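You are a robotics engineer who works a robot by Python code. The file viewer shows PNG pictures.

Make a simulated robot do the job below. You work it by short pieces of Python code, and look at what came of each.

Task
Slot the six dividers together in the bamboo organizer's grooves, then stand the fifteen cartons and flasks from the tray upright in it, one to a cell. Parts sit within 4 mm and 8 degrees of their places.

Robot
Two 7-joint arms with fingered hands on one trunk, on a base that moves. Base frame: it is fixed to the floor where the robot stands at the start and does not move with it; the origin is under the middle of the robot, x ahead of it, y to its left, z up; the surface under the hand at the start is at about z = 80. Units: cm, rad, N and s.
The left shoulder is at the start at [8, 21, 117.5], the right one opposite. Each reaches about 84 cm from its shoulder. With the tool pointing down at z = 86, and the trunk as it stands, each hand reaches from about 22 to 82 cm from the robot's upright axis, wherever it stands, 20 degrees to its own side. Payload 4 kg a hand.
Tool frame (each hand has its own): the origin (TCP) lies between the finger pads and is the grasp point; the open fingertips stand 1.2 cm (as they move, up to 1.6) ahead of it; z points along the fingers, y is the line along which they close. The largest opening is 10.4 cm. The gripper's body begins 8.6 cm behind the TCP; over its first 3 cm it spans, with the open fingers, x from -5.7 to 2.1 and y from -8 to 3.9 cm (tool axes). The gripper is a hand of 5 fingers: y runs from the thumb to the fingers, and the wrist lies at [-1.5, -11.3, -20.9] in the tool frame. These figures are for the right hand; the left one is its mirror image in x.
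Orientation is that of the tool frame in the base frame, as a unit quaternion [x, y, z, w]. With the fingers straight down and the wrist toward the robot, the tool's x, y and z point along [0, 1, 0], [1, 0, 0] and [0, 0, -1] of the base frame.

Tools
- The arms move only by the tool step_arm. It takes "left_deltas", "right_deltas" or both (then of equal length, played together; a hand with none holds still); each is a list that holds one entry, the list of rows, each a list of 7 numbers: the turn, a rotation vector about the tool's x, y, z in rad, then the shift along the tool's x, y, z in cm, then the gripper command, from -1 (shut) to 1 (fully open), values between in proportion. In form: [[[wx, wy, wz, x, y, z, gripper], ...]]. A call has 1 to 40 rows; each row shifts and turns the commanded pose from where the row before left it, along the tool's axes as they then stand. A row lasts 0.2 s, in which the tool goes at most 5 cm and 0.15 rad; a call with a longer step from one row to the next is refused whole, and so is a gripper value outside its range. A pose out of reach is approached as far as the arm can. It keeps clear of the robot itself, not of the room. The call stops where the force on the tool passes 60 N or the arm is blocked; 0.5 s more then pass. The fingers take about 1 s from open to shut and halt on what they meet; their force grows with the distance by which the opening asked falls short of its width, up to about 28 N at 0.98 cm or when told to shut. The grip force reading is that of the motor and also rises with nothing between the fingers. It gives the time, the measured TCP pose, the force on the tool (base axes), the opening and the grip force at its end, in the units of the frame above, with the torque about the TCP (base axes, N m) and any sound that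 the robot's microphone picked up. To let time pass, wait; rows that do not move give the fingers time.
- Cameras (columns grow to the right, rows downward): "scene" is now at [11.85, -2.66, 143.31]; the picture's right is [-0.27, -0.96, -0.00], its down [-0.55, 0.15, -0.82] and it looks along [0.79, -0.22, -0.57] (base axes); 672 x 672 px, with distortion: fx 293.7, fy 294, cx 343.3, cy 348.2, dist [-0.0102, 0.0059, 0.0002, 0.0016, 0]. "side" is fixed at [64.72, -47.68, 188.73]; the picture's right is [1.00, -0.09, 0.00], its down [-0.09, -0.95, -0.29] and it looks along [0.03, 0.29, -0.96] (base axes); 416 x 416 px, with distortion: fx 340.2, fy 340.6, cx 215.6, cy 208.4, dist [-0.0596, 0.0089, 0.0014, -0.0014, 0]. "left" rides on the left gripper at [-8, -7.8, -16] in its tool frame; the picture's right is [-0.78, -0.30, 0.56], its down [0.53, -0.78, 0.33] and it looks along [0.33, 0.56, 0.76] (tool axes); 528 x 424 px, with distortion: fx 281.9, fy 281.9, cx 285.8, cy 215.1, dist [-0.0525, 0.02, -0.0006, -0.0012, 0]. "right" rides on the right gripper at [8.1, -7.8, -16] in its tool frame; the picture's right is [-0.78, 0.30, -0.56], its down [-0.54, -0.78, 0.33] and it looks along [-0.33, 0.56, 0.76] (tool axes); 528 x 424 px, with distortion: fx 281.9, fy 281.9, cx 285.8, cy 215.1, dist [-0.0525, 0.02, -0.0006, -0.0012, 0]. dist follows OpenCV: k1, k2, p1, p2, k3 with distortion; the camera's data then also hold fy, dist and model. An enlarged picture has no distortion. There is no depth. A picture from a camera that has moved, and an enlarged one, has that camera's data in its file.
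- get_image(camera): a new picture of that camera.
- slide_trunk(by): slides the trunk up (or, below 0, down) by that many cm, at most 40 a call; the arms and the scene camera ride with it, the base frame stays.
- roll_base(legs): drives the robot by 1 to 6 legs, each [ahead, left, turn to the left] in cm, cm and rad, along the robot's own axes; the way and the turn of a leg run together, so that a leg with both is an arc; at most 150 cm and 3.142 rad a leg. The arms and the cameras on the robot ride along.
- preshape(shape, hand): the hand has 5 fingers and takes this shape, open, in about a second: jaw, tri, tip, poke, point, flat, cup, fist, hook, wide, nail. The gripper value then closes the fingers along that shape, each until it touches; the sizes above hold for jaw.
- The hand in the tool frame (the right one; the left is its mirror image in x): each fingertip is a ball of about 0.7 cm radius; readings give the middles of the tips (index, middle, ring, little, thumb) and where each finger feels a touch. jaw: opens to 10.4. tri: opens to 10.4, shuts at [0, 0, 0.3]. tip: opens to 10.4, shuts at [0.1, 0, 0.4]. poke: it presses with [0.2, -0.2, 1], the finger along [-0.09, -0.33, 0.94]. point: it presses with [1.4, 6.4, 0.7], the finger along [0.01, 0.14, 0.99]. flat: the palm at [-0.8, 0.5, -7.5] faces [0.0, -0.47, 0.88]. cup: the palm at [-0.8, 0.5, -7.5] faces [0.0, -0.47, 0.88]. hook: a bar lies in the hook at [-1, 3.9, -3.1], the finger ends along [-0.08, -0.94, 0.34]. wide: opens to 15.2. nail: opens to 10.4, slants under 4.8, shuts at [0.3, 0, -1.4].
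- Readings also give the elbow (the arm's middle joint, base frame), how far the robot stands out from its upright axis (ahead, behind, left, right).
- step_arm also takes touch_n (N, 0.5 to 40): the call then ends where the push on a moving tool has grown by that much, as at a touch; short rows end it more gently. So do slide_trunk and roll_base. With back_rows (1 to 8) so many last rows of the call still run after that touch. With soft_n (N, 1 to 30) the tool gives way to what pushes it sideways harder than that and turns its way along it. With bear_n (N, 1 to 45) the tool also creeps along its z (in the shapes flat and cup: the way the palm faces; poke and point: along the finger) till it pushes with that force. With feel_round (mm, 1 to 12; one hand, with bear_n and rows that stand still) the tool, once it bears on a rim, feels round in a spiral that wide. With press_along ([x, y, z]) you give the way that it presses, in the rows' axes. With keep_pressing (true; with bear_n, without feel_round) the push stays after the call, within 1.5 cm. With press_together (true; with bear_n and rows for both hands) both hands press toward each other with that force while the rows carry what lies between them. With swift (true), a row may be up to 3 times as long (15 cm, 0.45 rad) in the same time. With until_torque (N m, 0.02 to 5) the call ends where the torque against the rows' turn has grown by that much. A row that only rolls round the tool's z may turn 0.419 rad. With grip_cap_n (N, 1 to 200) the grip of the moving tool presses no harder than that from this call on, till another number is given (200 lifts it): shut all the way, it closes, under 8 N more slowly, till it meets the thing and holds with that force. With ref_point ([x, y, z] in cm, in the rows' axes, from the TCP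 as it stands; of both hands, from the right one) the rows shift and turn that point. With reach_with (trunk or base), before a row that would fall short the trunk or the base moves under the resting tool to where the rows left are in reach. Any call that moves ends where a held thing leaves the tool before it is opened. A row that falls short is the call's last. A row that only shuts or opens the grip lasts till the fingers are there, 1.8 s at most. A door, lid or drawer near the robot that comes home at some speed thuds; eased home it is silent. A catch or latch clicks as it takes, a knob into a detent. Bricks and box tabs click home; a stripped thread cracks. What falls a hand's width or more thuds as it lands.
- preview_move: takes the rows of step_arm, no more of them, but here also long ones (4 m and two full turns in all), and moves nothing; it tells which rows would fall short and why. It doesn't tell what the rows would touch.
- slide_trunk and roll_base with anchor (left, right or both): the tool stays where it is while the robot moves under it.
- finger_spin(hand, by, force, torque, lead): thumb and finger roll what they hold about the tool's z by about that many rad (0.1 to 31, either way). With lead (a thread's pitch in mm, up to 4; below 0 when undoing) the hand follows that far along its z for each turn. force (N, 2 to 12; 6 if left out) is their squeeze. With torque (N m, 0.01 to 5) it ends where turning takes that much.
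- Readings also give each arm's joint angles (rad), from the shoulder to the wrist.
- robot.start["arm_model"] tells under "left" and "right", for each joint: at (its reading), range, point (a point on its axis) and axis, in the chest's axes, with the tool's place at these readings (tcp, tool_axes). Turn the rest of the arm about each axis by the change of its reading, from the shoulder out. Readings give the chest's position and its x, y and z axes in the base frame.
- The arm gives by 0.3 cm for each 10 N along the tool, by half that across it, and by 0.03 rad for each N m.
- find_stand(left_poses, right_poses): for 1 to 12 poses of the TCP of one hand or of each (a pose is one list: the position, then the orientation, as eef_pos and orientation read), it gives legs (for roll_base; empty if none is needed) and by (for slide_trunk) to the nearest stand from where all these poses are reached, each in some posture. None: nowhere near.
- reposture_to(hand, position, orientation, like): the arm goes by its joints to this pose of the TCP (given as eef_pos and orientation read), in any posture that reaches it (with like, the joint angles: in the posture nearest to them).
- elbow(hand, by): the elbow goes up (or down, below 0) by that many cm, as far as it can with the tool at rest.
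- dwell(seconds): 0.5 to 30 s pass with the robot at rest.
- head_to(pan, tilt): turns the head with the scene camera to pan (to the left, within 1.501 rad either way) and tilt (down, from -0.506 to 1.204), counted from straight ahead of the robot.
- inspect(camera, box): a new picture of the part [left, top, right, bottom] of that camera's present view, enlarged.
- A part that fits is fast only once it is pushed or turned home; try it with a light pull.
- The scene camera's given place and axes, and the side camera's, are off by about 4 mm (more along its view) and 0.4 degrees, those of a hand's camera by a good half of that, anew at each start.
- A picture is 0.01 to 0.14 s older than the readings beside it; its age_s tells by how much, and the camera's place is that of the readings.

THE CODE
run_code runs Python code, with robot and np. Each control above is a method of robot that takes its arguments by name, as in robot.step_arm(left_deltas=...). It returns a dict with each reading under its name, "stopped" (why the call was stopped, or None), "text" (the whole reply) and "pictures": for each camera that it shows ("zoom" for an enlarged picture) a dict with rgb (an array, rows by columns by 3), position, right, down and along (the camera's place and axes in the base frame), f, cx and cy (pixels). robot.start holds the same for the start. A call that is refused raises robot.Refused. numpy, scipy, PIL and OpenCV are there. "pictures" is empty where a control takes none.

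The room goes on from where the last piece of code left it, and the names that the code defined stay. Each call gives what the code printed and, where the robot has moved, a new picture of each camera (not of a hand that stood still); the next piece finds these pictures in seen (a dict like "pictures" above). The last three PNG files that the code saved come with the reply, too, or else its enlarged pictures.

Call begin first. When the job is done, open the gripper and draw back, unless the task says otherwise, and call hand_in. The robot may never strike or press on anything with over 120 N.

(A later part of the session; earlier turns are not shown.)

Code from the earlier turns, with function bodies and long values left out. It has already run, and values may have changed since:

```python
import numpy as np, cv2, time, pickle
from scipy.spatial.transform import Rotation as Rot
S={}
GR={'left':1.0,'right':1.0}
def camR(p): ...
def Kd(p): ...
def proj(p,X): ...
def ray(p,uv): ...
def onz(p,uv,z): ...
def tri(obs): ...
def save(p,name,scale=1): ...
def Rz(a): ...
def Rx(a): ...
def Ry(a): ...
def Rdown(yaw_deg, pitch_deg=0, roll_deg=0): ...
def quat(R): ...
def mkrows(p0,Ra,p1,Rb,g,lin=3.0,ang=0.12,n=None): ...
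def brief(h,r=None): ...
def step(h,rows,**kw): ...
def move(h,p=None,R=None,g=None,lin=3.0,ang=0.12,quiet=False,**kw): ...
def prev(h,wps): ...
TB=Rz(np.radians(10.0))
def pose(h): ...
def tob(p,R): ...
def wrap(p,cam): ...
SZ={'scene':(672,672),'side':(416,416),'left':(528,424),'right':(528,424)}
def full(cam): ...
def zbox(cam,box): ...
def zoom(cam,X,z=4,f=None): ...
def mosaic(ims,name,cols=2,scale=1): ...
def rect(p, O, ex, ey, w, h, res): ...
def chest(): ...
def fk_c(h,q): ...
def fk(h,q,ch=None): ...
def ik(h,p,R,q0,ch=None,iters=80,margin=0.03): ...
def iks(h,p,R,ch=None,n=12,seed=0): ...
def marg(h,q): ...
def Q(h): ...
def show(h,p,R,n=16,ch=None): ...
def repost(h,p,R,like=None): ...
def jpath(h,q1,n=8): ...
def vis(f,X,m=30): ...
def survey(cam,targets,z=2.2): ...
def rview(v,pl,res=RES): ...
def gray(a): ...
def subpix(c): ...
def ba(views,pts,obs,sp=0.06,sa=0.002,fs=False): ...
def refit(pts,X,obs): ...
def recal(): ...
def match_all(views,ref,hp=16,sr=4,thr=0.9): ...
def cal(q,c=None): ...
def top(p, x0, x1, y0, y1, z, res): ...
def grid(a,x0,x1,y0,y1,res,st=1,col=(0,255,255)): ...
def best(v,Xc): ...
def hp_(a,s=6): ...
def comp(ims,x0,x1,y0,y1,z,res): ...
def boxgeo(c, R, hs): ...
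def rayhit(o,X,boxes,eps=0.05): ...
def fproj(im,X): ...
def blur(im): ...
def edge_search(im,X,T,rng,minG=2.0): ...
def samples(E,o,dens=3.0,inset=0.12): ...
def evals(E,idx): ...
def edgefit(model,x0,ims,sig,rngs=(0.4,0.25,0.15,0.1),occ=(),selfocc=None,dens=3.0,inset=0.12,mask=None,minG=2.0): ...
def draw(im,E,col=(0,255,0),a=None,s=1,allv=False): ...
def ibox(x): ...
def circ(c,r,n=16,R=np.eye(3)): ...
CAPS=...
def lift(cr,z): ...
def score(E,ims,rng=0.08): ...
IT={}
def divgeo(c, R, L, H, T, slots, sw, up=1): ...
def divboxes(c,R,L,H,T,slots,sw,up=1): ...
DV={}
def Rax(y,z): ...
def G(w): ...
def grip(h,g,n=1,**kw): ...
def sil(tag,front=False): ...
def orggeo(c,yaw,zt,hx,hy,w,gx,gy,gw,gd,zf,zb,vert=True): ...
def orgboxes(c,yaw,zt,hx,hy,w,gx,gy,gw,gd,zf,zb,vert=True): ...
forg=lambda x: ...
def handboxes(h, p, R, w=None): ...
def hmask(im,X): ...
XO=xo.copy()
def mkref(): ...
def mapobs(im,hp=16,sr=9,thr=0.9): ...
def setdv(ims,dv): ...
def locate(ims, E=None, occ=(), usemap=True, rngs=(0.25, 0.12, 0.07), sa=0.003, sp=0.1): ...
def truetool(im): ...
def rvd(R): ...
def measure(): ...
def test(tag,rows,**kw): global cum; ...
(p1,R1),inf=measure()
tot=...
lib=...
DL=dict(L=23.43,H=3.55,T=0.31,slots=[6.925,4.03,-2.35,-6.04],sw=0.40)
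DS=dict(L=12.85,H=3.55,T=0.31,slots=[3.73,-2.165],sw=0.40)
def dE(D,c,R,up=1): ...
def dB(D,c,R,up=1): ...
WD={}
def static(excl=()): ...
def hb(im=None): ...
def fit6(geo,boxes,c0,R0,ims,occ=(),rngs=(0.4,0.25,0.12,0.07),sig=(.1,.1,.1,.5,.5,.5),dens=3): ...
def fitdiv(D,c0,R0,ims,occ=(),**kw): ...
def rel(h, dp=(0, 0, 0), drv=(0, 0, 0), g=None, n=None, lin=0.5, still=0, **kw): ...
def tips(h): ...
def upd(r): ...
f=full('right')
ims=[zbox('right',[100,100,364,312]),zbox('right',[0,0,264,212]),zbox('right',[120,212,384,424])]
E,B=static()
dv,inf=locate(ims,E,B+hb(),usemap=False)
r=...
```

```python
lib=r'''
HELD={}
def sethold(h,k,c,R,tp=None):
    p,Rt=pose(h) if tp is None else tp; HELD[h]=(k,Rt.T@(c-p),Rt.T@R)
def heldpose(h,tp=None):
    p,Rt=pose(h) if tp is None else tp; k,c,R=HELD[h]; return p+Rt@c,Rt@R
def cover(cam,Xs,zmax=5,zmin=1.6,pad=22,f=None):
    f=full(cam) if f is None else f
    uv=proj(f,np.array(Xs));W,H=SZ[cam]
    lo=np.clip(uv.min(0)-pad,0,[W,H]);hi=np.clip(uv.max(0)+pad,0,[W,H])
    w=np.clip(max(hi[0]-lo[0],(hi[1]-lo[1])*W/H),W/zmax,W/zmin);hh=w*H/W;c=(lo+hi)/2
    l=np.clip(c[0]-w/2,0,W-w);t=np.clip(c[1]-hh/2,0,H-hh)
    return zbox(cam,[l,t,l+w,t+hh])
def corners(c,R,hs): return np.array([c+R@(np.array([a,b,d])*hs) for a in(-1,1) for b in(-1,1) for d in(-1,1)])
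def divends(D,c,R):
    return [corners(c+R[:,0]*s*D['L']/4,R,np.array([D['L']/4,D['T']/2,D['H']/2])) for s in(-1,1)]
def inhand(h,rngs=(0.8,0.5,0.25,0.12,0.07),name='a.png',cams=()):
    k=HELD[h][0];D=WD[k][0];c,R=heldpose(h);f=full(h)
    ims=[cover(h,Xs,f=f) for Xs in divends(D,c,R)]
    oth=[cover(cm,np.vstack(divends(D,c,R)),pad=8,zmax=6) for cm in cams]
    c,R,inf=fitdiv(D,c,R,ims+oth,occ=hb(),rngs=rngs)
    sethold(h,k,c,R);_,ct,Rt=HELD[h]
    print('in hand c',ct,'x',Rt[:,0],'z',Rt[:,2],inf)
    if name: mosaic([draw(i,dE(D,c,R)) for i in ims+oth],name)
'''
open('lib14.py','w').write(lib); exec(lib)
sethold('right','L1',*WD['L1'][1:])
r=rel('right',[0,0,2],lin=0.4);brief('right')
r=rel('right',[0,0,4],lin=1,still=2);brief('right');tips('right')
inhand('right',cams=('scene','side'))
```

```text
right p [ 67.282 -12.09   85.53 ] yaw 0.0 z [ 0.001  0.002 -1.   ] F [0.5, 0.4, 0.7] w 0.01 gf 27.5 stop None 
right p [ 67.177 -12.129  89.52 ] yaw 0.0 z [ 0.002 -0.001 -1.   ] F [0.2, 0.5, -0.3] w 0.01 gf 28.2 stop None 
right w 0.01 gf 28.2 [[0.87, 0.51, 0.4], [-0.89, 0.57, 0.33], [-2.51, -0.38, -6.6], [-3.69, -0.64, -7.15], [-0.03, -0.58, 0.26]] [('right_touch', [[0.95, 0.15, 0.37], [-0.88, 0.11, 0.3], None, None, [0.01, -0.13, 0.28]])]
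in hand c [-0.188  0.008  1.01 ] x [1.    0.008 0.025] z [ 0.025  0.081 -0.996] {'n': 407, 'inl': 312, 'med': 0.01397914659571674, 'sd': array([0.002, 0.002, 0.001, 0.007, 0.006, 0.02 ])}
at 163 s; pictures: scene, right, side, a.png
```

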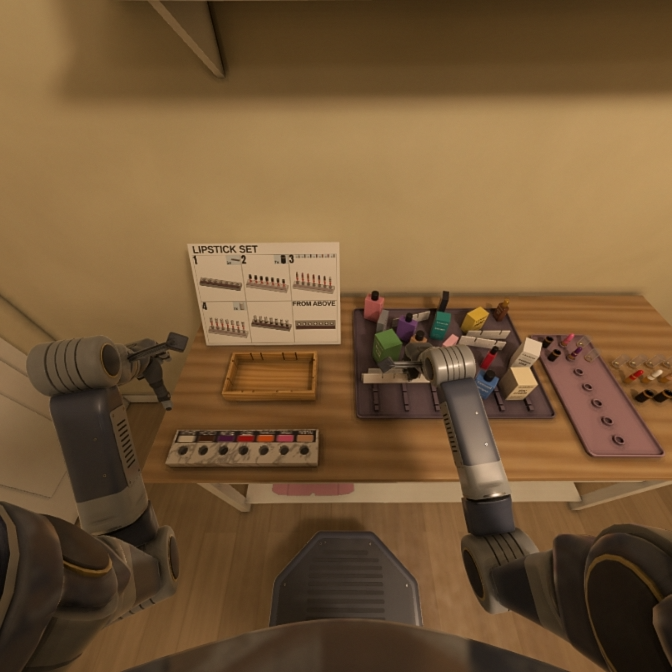

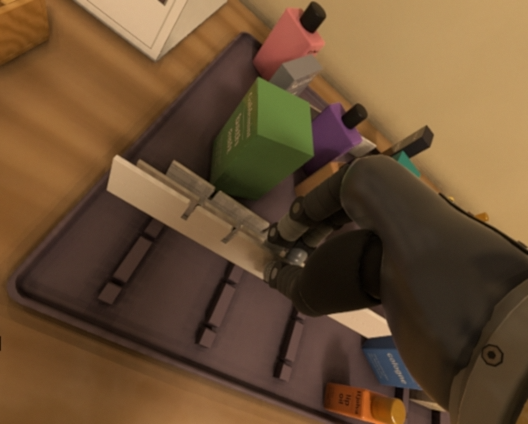

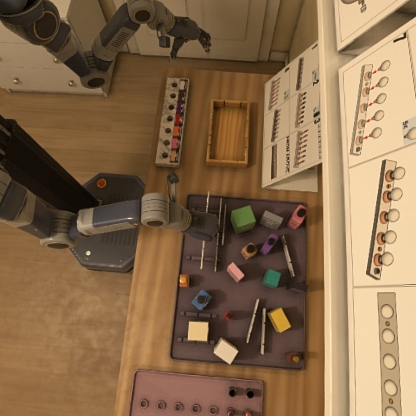

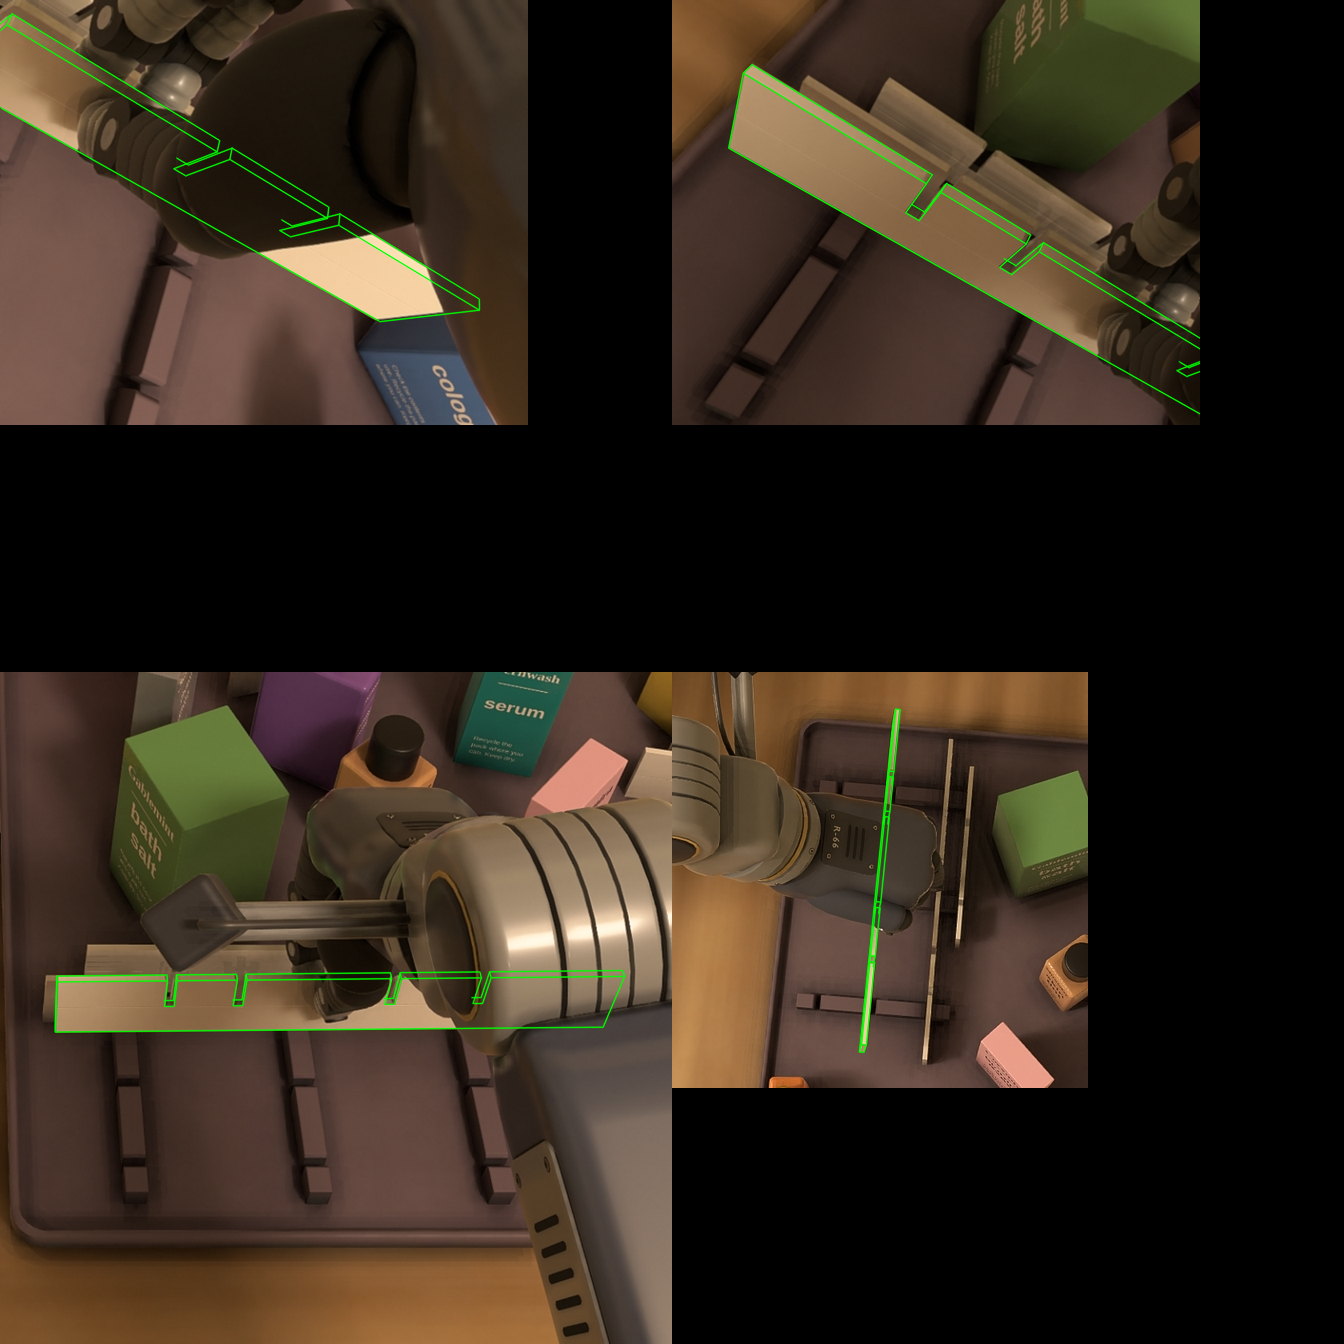

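```python
lib=r'''
def oR(): return Rz(np.radians(XO[2]))
def oW(x,y,z): return np.array([XO[0],XO[1],0])+oR()@np.array([x,y,z])
def oL(X): return (np.array(X)-[XO[0],XO[1],0])@oR()
def toolfor(h,c,R):
    k,ct,Rt=HELD[h];RT=R@Rt.T;return c-RT@ct,RT
def base():
    x,y,a=S['robot x, y, heading'];p=TB@np.array([x,y,0]);return np.array([p[0],p[1],a+np.radians(10)])
def goto(x,y,a=0.0,**kw):
    b=base();d=Rz(-b[2])@np.array([x-b[0],y-b[1],0])
    if abs(a-b[2])>0.03: legs=[[float(d[0]),float(d[1]),0],[0,0,float(a-b[2])]]
    else: legs=[[float(d[0]),float(d[1]),float(a-b[2])]]
    r=upd(robot.roll_base(legs=legs,**kw));print('base',base(),r['stopped']);return r
'''
open('lib15.py','w').write(lib); exec(lib)
r=rel('right',[0,0,7],lin=2)
goto(17,16)
TGT=(oW(XO[7],0,XO[15]+3.55/2),oR()@Rz(np.pi/2))
p,R=toolfor('right',TGT[0]+[0,0,5.1],TGT[1]);print(p,R)
r=move('right',p+[-2,0,6],R,lin=2.5)
r=move('right',p,R,lin=1)
upd(robot.dwell(seconds=0.5))
inhand('right',cams=('scene','side'),rngs=(0.4,0.25,0.12,0.07))
```

```text
base [17.237 15.864  0.004] None
[75.644 24.565 88.595] [[-0.023  0.996  0.08 ]
 [ 0.999  0.021  0.026]
 [ 0.025  0.081 -0.996]]
right p [73.581 24.286 94.67 ] yaw 1.1 z [ 0.08   0.028 -0.996] F [0.1, 0.6, 0.3] w 0.01 gf 28.6 stop None 
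   err [-0.064 -0.279  0.075] ang 0.14
right p [75.601 24.866 88.41 ] yaw 1.1 z [ 0.08   0.028 -0.996] F [0.2, -0.5, 0.0] w 0.01 gf 28.3 stop None 
   err [-0.044  0.301 -0.185] ang 0.14
in hand c [-0.053 -0.154  0.761] x [ 1.    -0.026  0.016] z [ 0.018  0.089 -0.996] {'n': 323, 'inl': 233, 'med': 0.020932389340144915, 'sd': array([0.002, 0.003, 0.001, 0.011, 0.009, 0.021])}
at 171 s; pictures: scene, right, left, side, a.png
```

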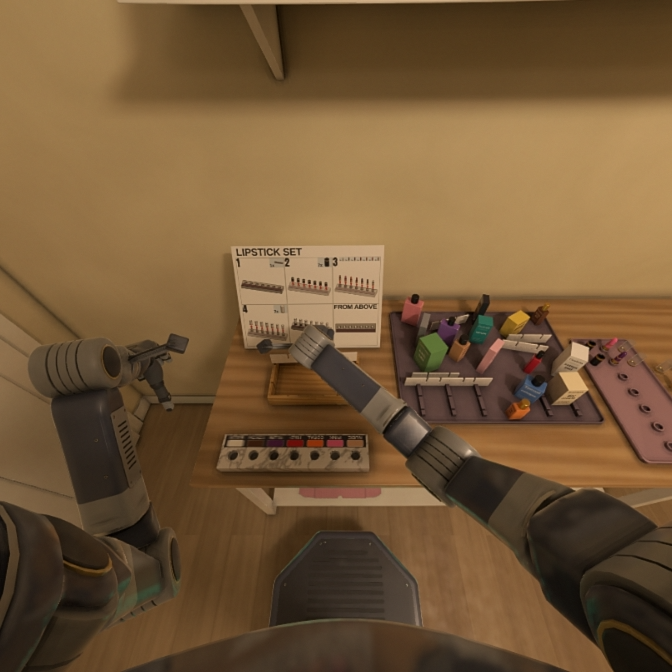

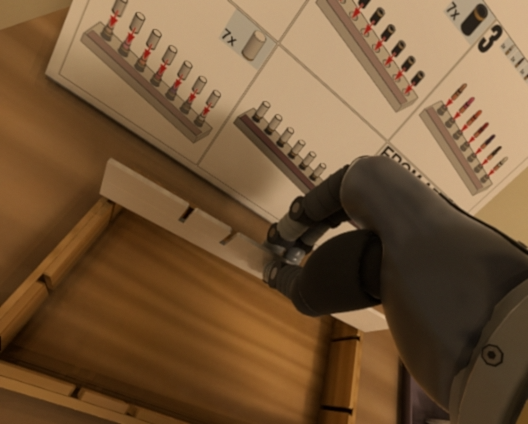

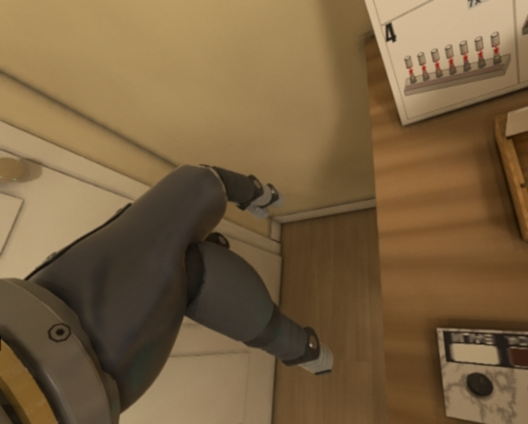

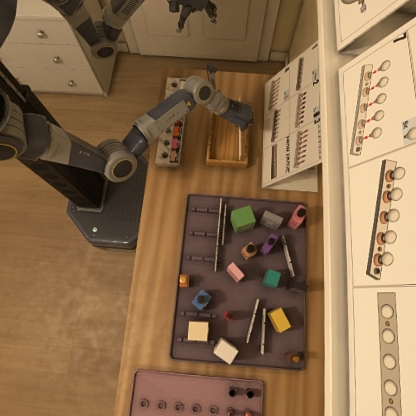

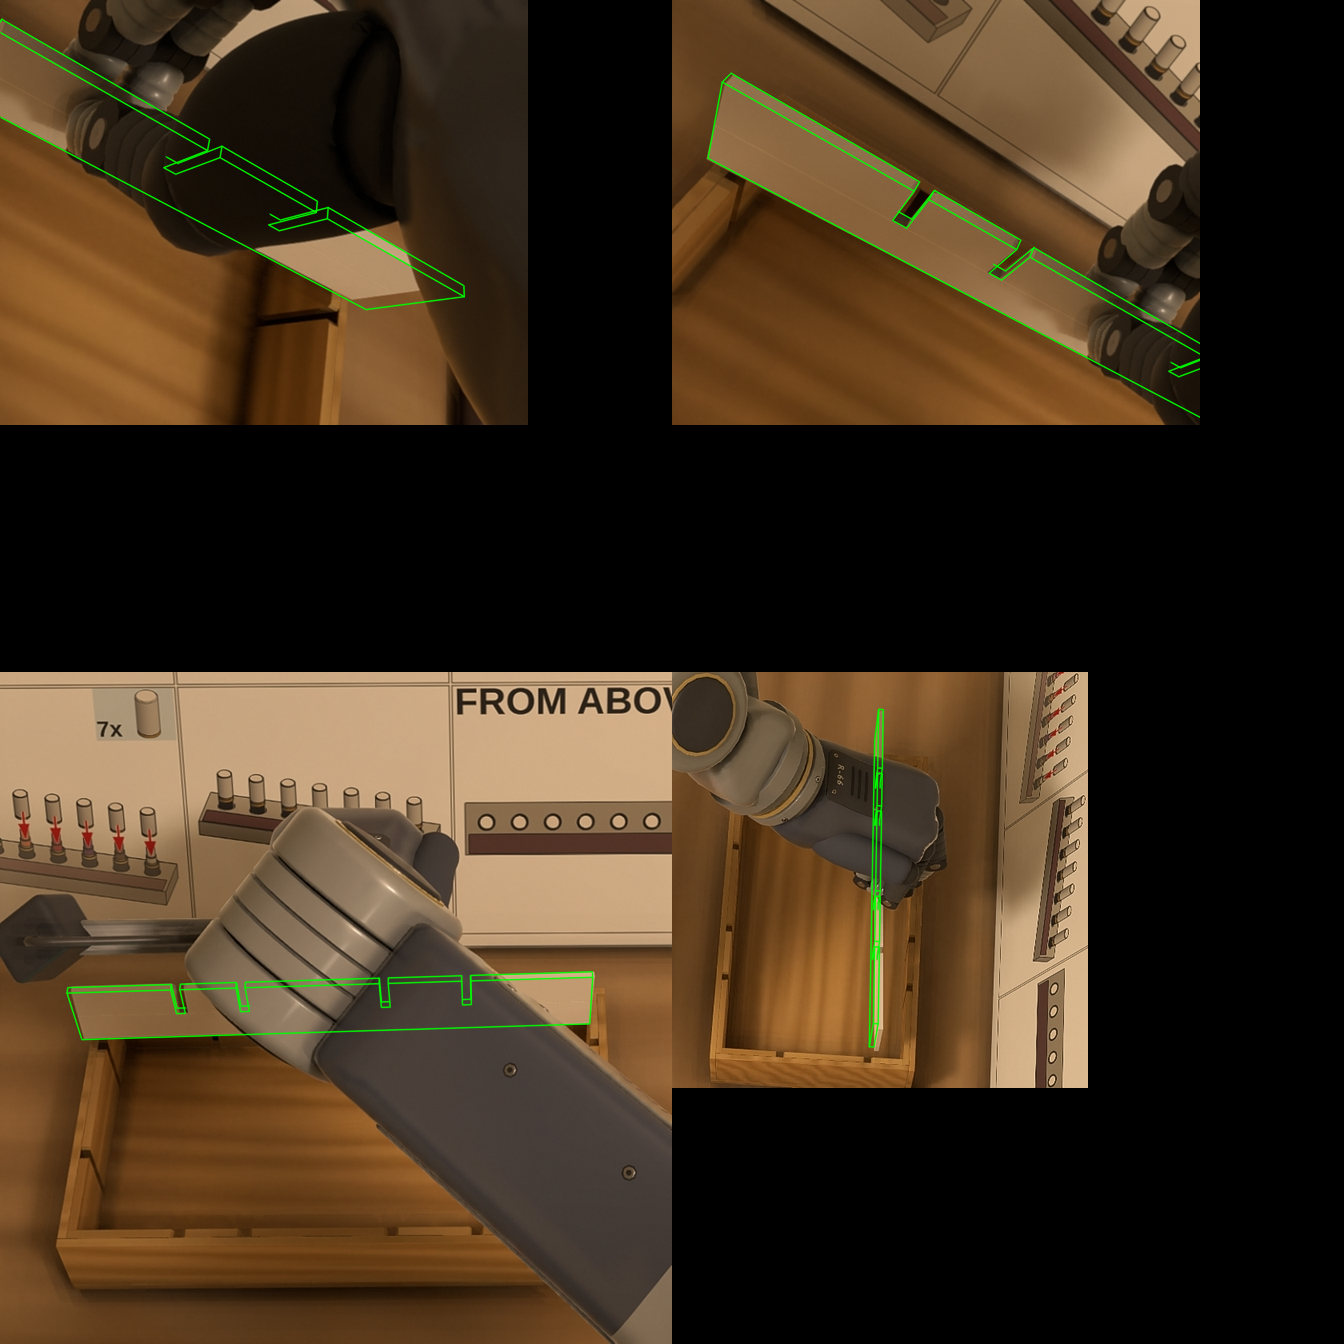

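```python
lib=r'''
def armboxes(h):
    p,R,pts=fk(h,Q(h));B=[]
    for a,b,w in((pts[3],pts[5],3.6),(pts[1],pts[3],4.5),(pts[5],pts[6]+(pts[6]-pts[5])*0.5,3.6)):
        z=(b-a);L=np.linalg.norm(z);z=z/L;x=np.cross(z,[0,0,1.01]);x/=np.linalg.norm(x)
        B.append(((a+b)/2,np.c_[x,np.cross(z,x),z],np.array([w,w,L/2+3])))
    return B
def hb(shrink=0.0):
    B=sum([handboxes(h,*pose(h)) for h in('left','right')],[])
    return [(c,R,np.maximum(s-shrink,0.2)) for c,R,s in B]+armboxes('left')+armboxes('right')
def brightmask(thr):
    def m(im,X):
        if 'mx' not in im:
            g=cv2.GaussianBlur(gray(np.asarray(im['rgb']).astype(np.uint8)),(0,0),1.5);im['mx']=cv2.dilate(g,np.ones((13,13)))
        uv,_=fproj(im,X);H,W=im['mx'].shape;i=np.clip(np.round(uv).astype(int),0,[W-1,H-1])
        return im['mx'][i[:,1],i[:,0]]>thr
    return m
def fit6(geo,boxes,c0,R0,ims,occ=(),rngs=(0.4,0.25,0.12,0.07),sig=(.1,.1,.1,.5,.5,.5),dens=4,mask=None):
    f=lambda x:(c0+x[3:],Rot.from_rotvec(x[:3]).as_matrix()@R0)
    x,inf=edgefit(lambda x:geo(*f(x)),np.zeros(6),ims,sig,rngs=rngs,occ=occ,selfocc=lambda x:boxes(*f(x)),dens=dens,mask=mask)
    return *f(x),inf
def multifit(fn,c0,R0,n=4,sp=0.2,sa=0.02,seed=0):
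    rs=np.random.RandomState(seed);best=None
    for i in range(n):
        c,R,inf=fn(c0+(rs.randn(3)*sp if i else 0),(Rot.from_rotvec(rs.randn(3)*sa).as_matrix() if i else np.eye(3))@R0)
        if best is None or inf['inl']>best[2]['inl']: best=(c,R,inf)
    return best
PLACED=[]
def orgEB(excl=()):
    E=orggeo(*forg(XO));B=orgboxes(*forg(XO))
    for k in PLACED:
        if k in excl: continue
        if k in WD: B+=dB(*WD[k])
        else: B.append(ibox(IT[k]))
    return E,B
def views(cams,groups,extra=True):
    V={}
    for cm in cams:
        f=full(cm)
        if cm in('left','right'):
            ims=[cover(cm,Xs,f=f,pad=30) for Xs in groups if vis(f,np.mean(Xs,0),5)]
            if extra:
                ims.append(zbox(cm,[0,0,330,265] if cm=='right' else [198,0,528,265]))
                ims.append(zbox(cm,[0,159,330,424] if cm=='right' else [198,159,528,424]))
        elif cm=='scene':
            ims=[cover(cm,np.vstack([corners(oW(0,0,83),oR(),np.array([7,12.5,3]))]+groups),f=f,pad=4,zmax=6)]
            if extra: ims.append(zoom(cm,[90,25,92],4,f))
        else:
            ims=[cover(cm,np.vstack([corners(oW(0,0,83),oR(),np.array([7,12.5,3]))]+groups),f=f,pad=3,zmax=6)]
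        V[cm]=ims
    return V
def locall(V,extraocc=(),useorg=False):
    E,B=orgEB()
    for cm,ims in V.items():
        if cm=='side': continue
        dv,inf=locate(ims,E if useorg else None,B+hb()+list(extraocc))
        if inf.get('nmap',0)<8: dv,inf=locate(ims,E,B+hb()+list(extraocc));print('  (',cm,'on organizer edges)',inf)
        V[cm][0]['inf']=inf
def fitorg(V,extraocc=(),rngs=(0.25,0.12,0.07)):
    ims=sum(V.values(),[])
    def f(x): y=XO.copy();y[:3]=x;return forg(y)
    x,inf=edgefit(lambda x:orggeo(*f(x)),XO[:3],ims,[.5,.5,3],rngs=rngs,occ=hb()+list(extraocc)+orgEB()[1][len(orgboxes(*forg(XO))):],selfocc=lambda x:orgboxes(*f(x)),inset=0.15,dens=2)
    if np.abs(x-XO[:3]).max()>0.04: print('organizer at',x,'moved',x-XO[:3],inf['inl'],inf['n'])
    XO[:3]=x
def obsdiv(h,cams=('scene','side'),n=2,name='a.png',rngs=(0.3,0.2,0.12,0.07),k=None,orng=(0.25,0.12,0.07)):
    held=k is None
    if held: k=HELD[h][0];c,R=heldpose(h)
    else: c,R=WD[k][1:]
    D=WD[k][0];V=views(((h,) if h else ())+tuple(cams),divends(D,c,R))
    locall(V,dB(D,c,R));fitorg(V,dB(D,c,R),orng)
    if held: tp=truetool(V[h][0]);c,R=heldpose(h,tp)
    ims=sum([v[:-2] if cm in('left','right') else v[:1] for cm,v in V.items()],[])
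    c,R,inf=multifit(lambda c,R:fitdiv(D,c,R,ims,occ=hb(0.5)+orgEB((k,))[1],rngs=rngs,mask=brightmask(75)),c,R,n)
    if held:
        old=HELD[h];sethold(h,k,c,R,tp);print(' in hand',HELD[h][1],'slip',HELD[h][1]-old[1],rvd(HELD[h][2]@old[2].T).round(2),'fit',inf['inl'],inf['n'],round(inf['med'],3))
    WD[k]=(D,c,R)
    if name: mosaic([draw(i,dE(D,c,R)) for i in ims],name)
    global LV;LV=V
    return c,R
def errs(k,tgt):
    D,c,R=WD[k];ct,Rt=tgt;lo=-1 if R[2,2]>0 else 1
    e=[(c+R@np.array([s*D['L']/2,0,lo*D['H']/2])-(ct+Rt@np.array([s*D['L']/2,0,lo*D['H']/2])))@oR() for s in(1,-1)]
    print(' bottom ends, organizer axes: +end',e[0],'-end',e[1],'rot',(rvd(R@Rt.T)@oR()).round(2))
    return np.array(e),rvd(R@Rt.T)
def tgtL(i): return oW(XO[7+i],0,XO[15]+3.55/2),oR()@Rz(np.pi/2)
def tgtS(i): return oW(0,XO[9+i],XO[15]+3.55/2),oR()@Rx(np.pi)
'''
open('lib16.py','w').write(lib); exec(lib)
t=time.time()
obsdiv('right',n=5);errs('L1',tgtL(0));print(time.time()-t);tips('right')
for cm in LV: print(cm,LV[cm][0].get('dv'),LV[cm][0].get('inf'))
```

```text
in hand [-0.047  0.005  1.094] slip [0.006 0.159 0.333] [ 0.52  1.12 -0.69] fit 432 462 0.008
 bottom ends, organizer axes: +end [-0.594  0.311  5.207] -end [0.472 0.343 4.597] rot [1.47 1.   2.62]
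12.85853099822998
right w 0.01 gf 28.1 [[0.84, 0.48, 0.34], [-0.81, 0.66, 0.35], [-2.51, -0.38, -6.6], [-3.69, -0.64, -7.15], [0.12, -0.53, 0.26]] [('right_touch', [[0.9, 0.17, 0.3], [-0.75, 0.2, 0.37], None, None, [0.11, -0.17, 0.31]])]
right [-0.001 -0.    -0.001  0.01  -0.138  0.056] {'nmap': 27, 'nedge': 0, 'med': 0.0028, 'sd': array([0.015, 0.02 , 0.035])}
scene [ 0.    -0.     0.001 -0.016 -0.078 -0.047] {'nmap': 90, 'nedge': 0, 'med': 0.0018, 'sd': array([0.045, 0.044, 0.043])}
side None None
at 171 s; pictures: a.png
```

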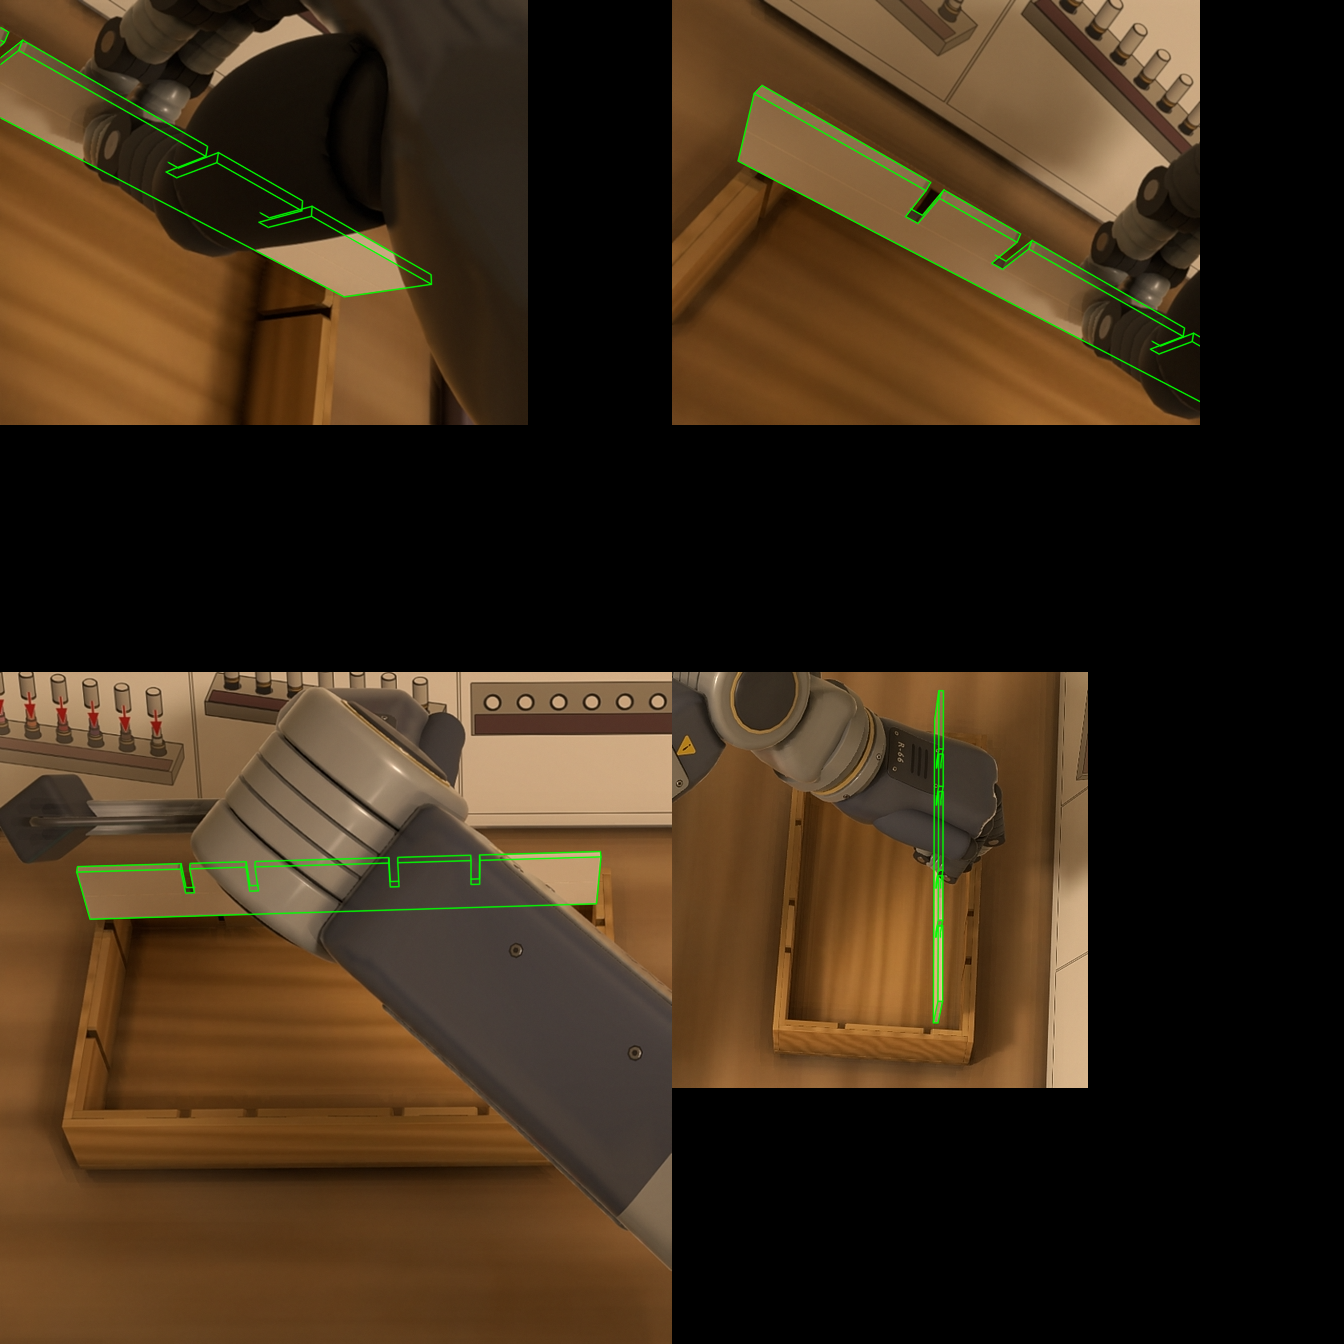

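```python
lib=r'''
def correct(h,cur,tgt,gain=1.0,rgain=None,lin=0.15,still=2,**kw):
    c,R=cur;ct,Rt=tgt;p,_=pose(h);rgain=gain if rgain is None else rgain
    rv=Rot.from_matrix(Rt@R.T).as_rotvec()*rgain;dR=Rot.from_rotvec(rv).as_matrix()
    d=(np.array(ct)-c)*np.array([gain,gain,1])
    dp=d+(dR-np.eye(3))@(p-c)
    n=int(max(2,np.ceil(np.linalg.norm(dp)/lin),np.ceil(np.linalg.norm(rv)/0.015)));n=min(n,36)
    return rel(h,dp,np.degrees(rv),n=n,still=still,**kw)
def up(t,dz,dx=0,dy=0): return t[0]+oR()@np.array([dx,dy,dz]),t[1]
'''
open('lib17.py','w').write(lib); exec(lib)
T=tgtL(0)
correct('right',WD['L1'][1:],up(T,4.4))
obsdiv('right');errs('L1',T)
upd(robot.dwell(seconds=3))
obsdiv('right');errs('L1',T);tips('right')
```

```text
in hand [-0.082 -0.137  1.31 ] slip [-0.035 -0.142  0.217] [1.1  1.02 0.05] fit 298 402 0.017
 bottom ends, organizer axes: +end [ 0.14  -0.041  4.203] -end [ 0.174 -0.039  3.895] rot [0.75 1.14 0.09]
 in hand [-0.1   -0.139  1.311] slip [-0.017 -0.002  0.001] [-0.16 -0.54  1.18] fit 290 414 0.017
 bottom ends, organizer axes: +end [ 0.378 -0.072  4.148] -end [-0.052 -0.068  3.983] rot [ 0.41  1.07 -1.05]
right w 0.01 gf 28.0 [[0.81, 0.47, 0.44], [-1.0, 0.47, 0.39], [-2.51, -0.38, -6.6], [-3.69, -0.64, -7.15], [-0.03, -0.64, 0.23]] [('right_touch', [[0.73, 0.07, 0.38], [-0.86, 0.16, 0.33], None, None, [-0.01, -0.23, 0.33]])]
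at 175 s; pictures: scene, right, side, a.png
```

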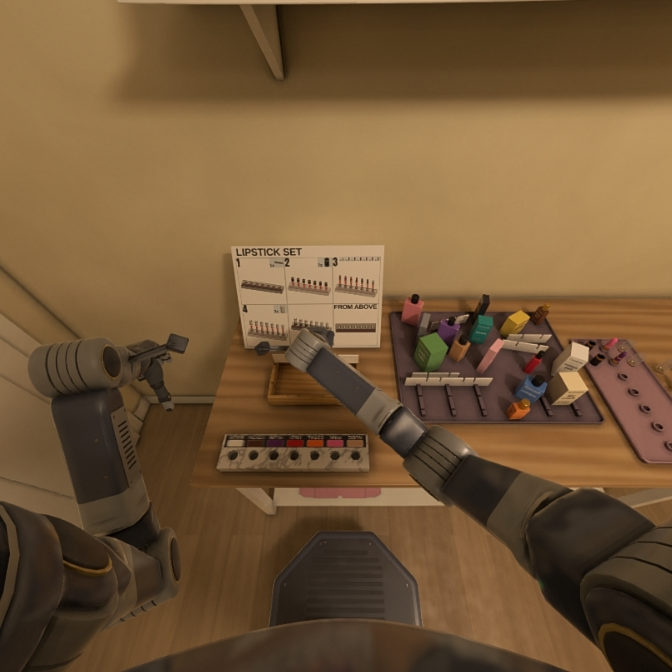

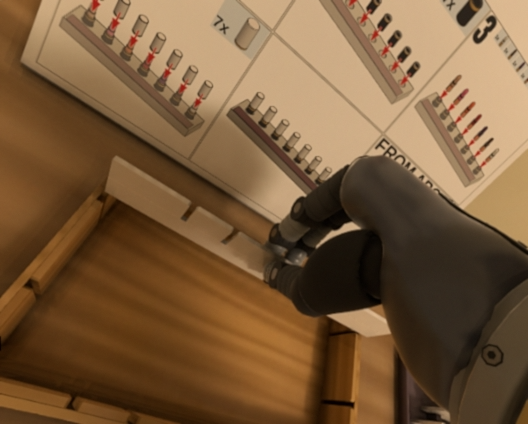

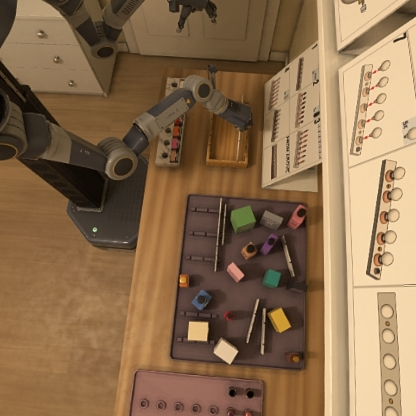

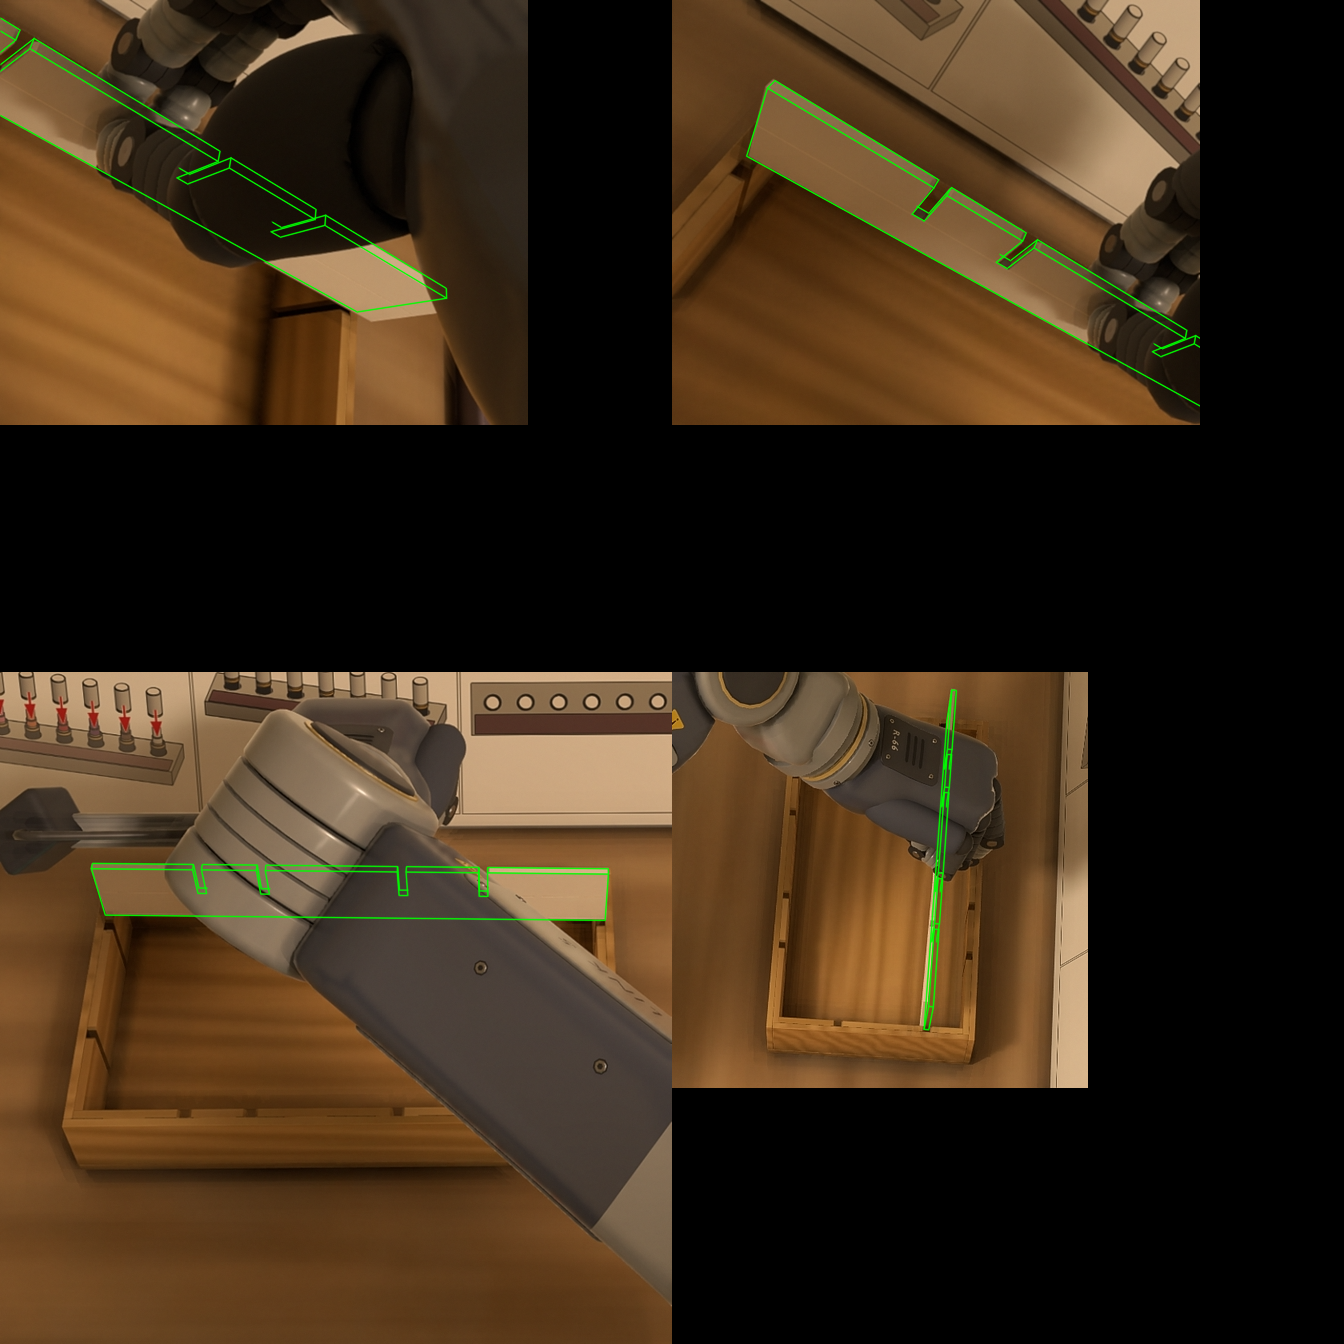

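```python
lib=r'''
def sil_search(im,X,T,O,rng,ch):
    uv,z=fproj(im,X);uv2,_=fproj(im,X+T*0.01);uv3,_=fproj(im,X+O*0.01)
    t=uv2-uv;t/=np.linalg.norm(t,axis=1,keepdims=True)+1e-12;n=np.c_[-t[:,1],t[:,0]]
    n*=np.sign(((uv3-uv)*n).sum(1))[:,None]
    sc=z/im['f'];K=int(np.clip(np.ceil(rng/np.median(sc)),2,90))
    s=np.arange(-K-1,K+1.01,1.0);key='ch'+ch[0]
    if key not in im: im[key]=cv2.GaussianBlur(ch[1](np.asarray(im['rgb']).astype(np.float32)).astype(np.float32),(0,0),1.0)
    B=im[key];pr=0
    for k in(-2,0,2):
        U=(uv[:,None,:]+n[:,None,:]*s[None,:,None]+t[:,None,:]*k).astype(np.float32)
        pr=pr+cv2.remap(B,U[...,0],U[...,1],cv2.INTER_LINEAR,borderMode=cv2.BORDER_REPLICATE)/3
    g=(pr[:,:-2]-pr[:,2:]);s2=s[1:-1]
    gw=g*np.exp(-0.3*(s2/K)**2);j=gw.argmax(1);i=np.arange(len(X));H,W=B.shape
    ok=(g[i,j]>ch[2])&(uv[:,0]>3)&(uv[:,1]>3)&(uv[:,0]<W-4)&(uv[:,1]<H-4)&(z>1)
    return uv+n*s2[j][:,None],n,sc,ok
CHDIV=('div',lambda a:np.minimum(a[...,2],a[...,0]*0.65),8)
def silfit(model,x0,ims,sig,ch,rngs=(0.6,0.4,0.25,0.15),occ=(),selfocc=None,dens=3):
    x0=np.array(x0,float);x=x0.copy();sig=np.array(sig,float)
    for rng in rngs:
        D=[];E=model(x)
        for im in ims:
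            o=im['position'];idx=samples(E,o,dens,0.15)
            if len(idx)==0: continue
            O=np.array([(e[2]+e[3])*(min(e[2]@(o-e[0]),e[3]@(o-e[0]))<0) if len(e)>2 else np.zeros(3) for e in E])[idx[:,0].astype(int)]
            k=np.linalg.norm(O,axis=1)>0;idx=idx[k];O=O[k]
            if len(idx)==0: continue
            X,T=evals(E,idx);tgt,n,sc,ok=sil_search(im,X,T,O,rng,ch)
            ok&=~rayhit(o,X,list(occ),eps=-0.1)
            if selfocc is not None: ok&=~rayhit(o,X+O*0.03,selfocc(x),eps=0.0)
            if ok.sum(): D.append((im,idx[ok],tgt[ok],n[ok],sc[ok]))
        if not D: return x
        def res(x):
            E=model(x);return np.concatenate([((fproj(im,evals(E,idx)[0])[0]-tgt)*n).sum(1)*sc for im,idx,tgt,n,sc in D])
        for it in range(3):
            r=res(x);J=np.array([(res(x+np.eye(len(x))[k]*1e-4)-r)/1e-4 for k in range(len(x))]).T
            w=1/(1+(r/(rng/2.5))**2)/0.1**2
            H=J.T@(J*w[:,None])+np.diag(1/sig**2);x=x-np.linalg.solve(H,J.T@(w*r)+(x-x0)/sig**2)
    return x
def rigid(E):
    A=np.array([[*e[:4]] for e in E])
    def g(c,R):
        B=A@R.T;B[:,:2]+=c;return B
    return g
def fitdiv(D,c0,R0,ims,occ=(),rngs=(0.5,0.35,0.2,0.12),mask=None):
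    geo=rigid(dE(D,np.zeros(3),np.eye(3)));f=lambda x:(c0+x[3:],Rot.from_rotvec(x[:3]).as_matrix()@R0)
    x=silfit(lambda x:geo(*f(x)),np.zeros(6),ims,[.05]*3+[.4]*3,CHDIV,rngs,occ,lambda x:dB(D,*f(x)))
    return fit6(geo,lambda c,R:dB(D,c,R),*f(x),ims,occ,rngs=(0.1,0.07),mask=mask)
def quick(h,name=None,n=1):
    k=HELD[h][0];D=WD[k][0];c,R=heldpose(h);f=full(h)
    ims=[cover(h,Xs,f=f,pad=30) for Xs in divends(D,c,R)]
    c,R,inf=multifit(lambda c,R:fitdiv(D,c,R,ims,occ=hb(0.5),mask=brightmask(75)),c,R,n)
    sethold(h,k,c,R);_,ct,Rt=HELD[h]
    print(' in hand c',ct,'yaw %.2f tilt %.2f lean %.2f'%tuple(np.degrees([Rt[1,0],Rt[2,0],Rt[1,2]])),inf['inl'],inf['n'],'gf',S[h+'_grip_force'])
    if name: mosaic([draw(i,dE(D,c,R)) for i in ims],name)
'''
open('lib18.py','w').write(lib); exec(lib)
t=time.time();obsdiv('right',n=1,rngs=(0.5,0.35,0.2,0.12));errs('L1',T);print(time.time()-t)
for i in range(5):
    upd(robot.dwell(seconds=0.6));quick('right');print(S['right_fingertips'])
```

```text
in hand [-0.108 -0.312  0.971] slip [-0.008 -0.174 -0.34 ] [-0.57 -1.36  0.77] fit 372 427 0.008
 bottom ends, organizer axes: +end [ 0.372 -0.118  4.206] -end [-0.423 -0.101  4.568] rot [-0.88  0.52 -1.95]
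12.113556623458862
 in hand c [-0.1   -0.315  0.952] yaw -0.18 tilt 0.72 lean 6.07 240 243 gf 28.3
[[0.81, 0.47, 0.44], [-1.0, 0.47, 0.39], [-2.51, -0.38, -6.6], [-3.69, -0.64, -7.15], [-0.03, -0.64, 0.23]]
 in hand c [-0.101 -0.316  0.949] yaw -0.17 tilt 0.74 lean 6.08 241 247 gf 27.8
[[0.81, 0.47, 0.44], [-1.0, 0.47, 0.39], [-2.51, -0.38, -6.6], [-3.69, -0.64, -7.15], [-0.03, -0.64, 0.23]]
 in hand c [-0.101 -0.315  0.951] yaw -0.18 tilt 0.73 lean 6.07 240 246 gf 28.1
[[0.81, 0.47, 0.44], [-1.0, 0.47, 0.39], [-2.51, -0.38, -6.6], [-3.69, -0.64, -7.15], [-0.03, -0.64, 0.23]]
 in hand c [-0.101 -0.315  0.95 ] yaw -0.18 tilt 0.73 lean 6.07 242 247 gf 27.7
[[0.81, 0.47, 0.44], [-1.0, 0.47, 0.39], [-2.51, -0.38, -6.6], [-3.69, -0.64, -7.15], [-0.03, -0.64, 0.23]]
 in hand c [-0.1   -0.313  0.952] yaw -0.18 tilt 0.72 lean 6.08 241 245 gf 27.7
[[0.81, 0.47, 0.44], [-1.0, 0.47, 0.39], [-2.51, -0.38, -6.6], [-3.69, -0.64, -7.15], [-0.03, -0.64, 0.23]]
at 178 s; pictures: scene, side, a.png
```

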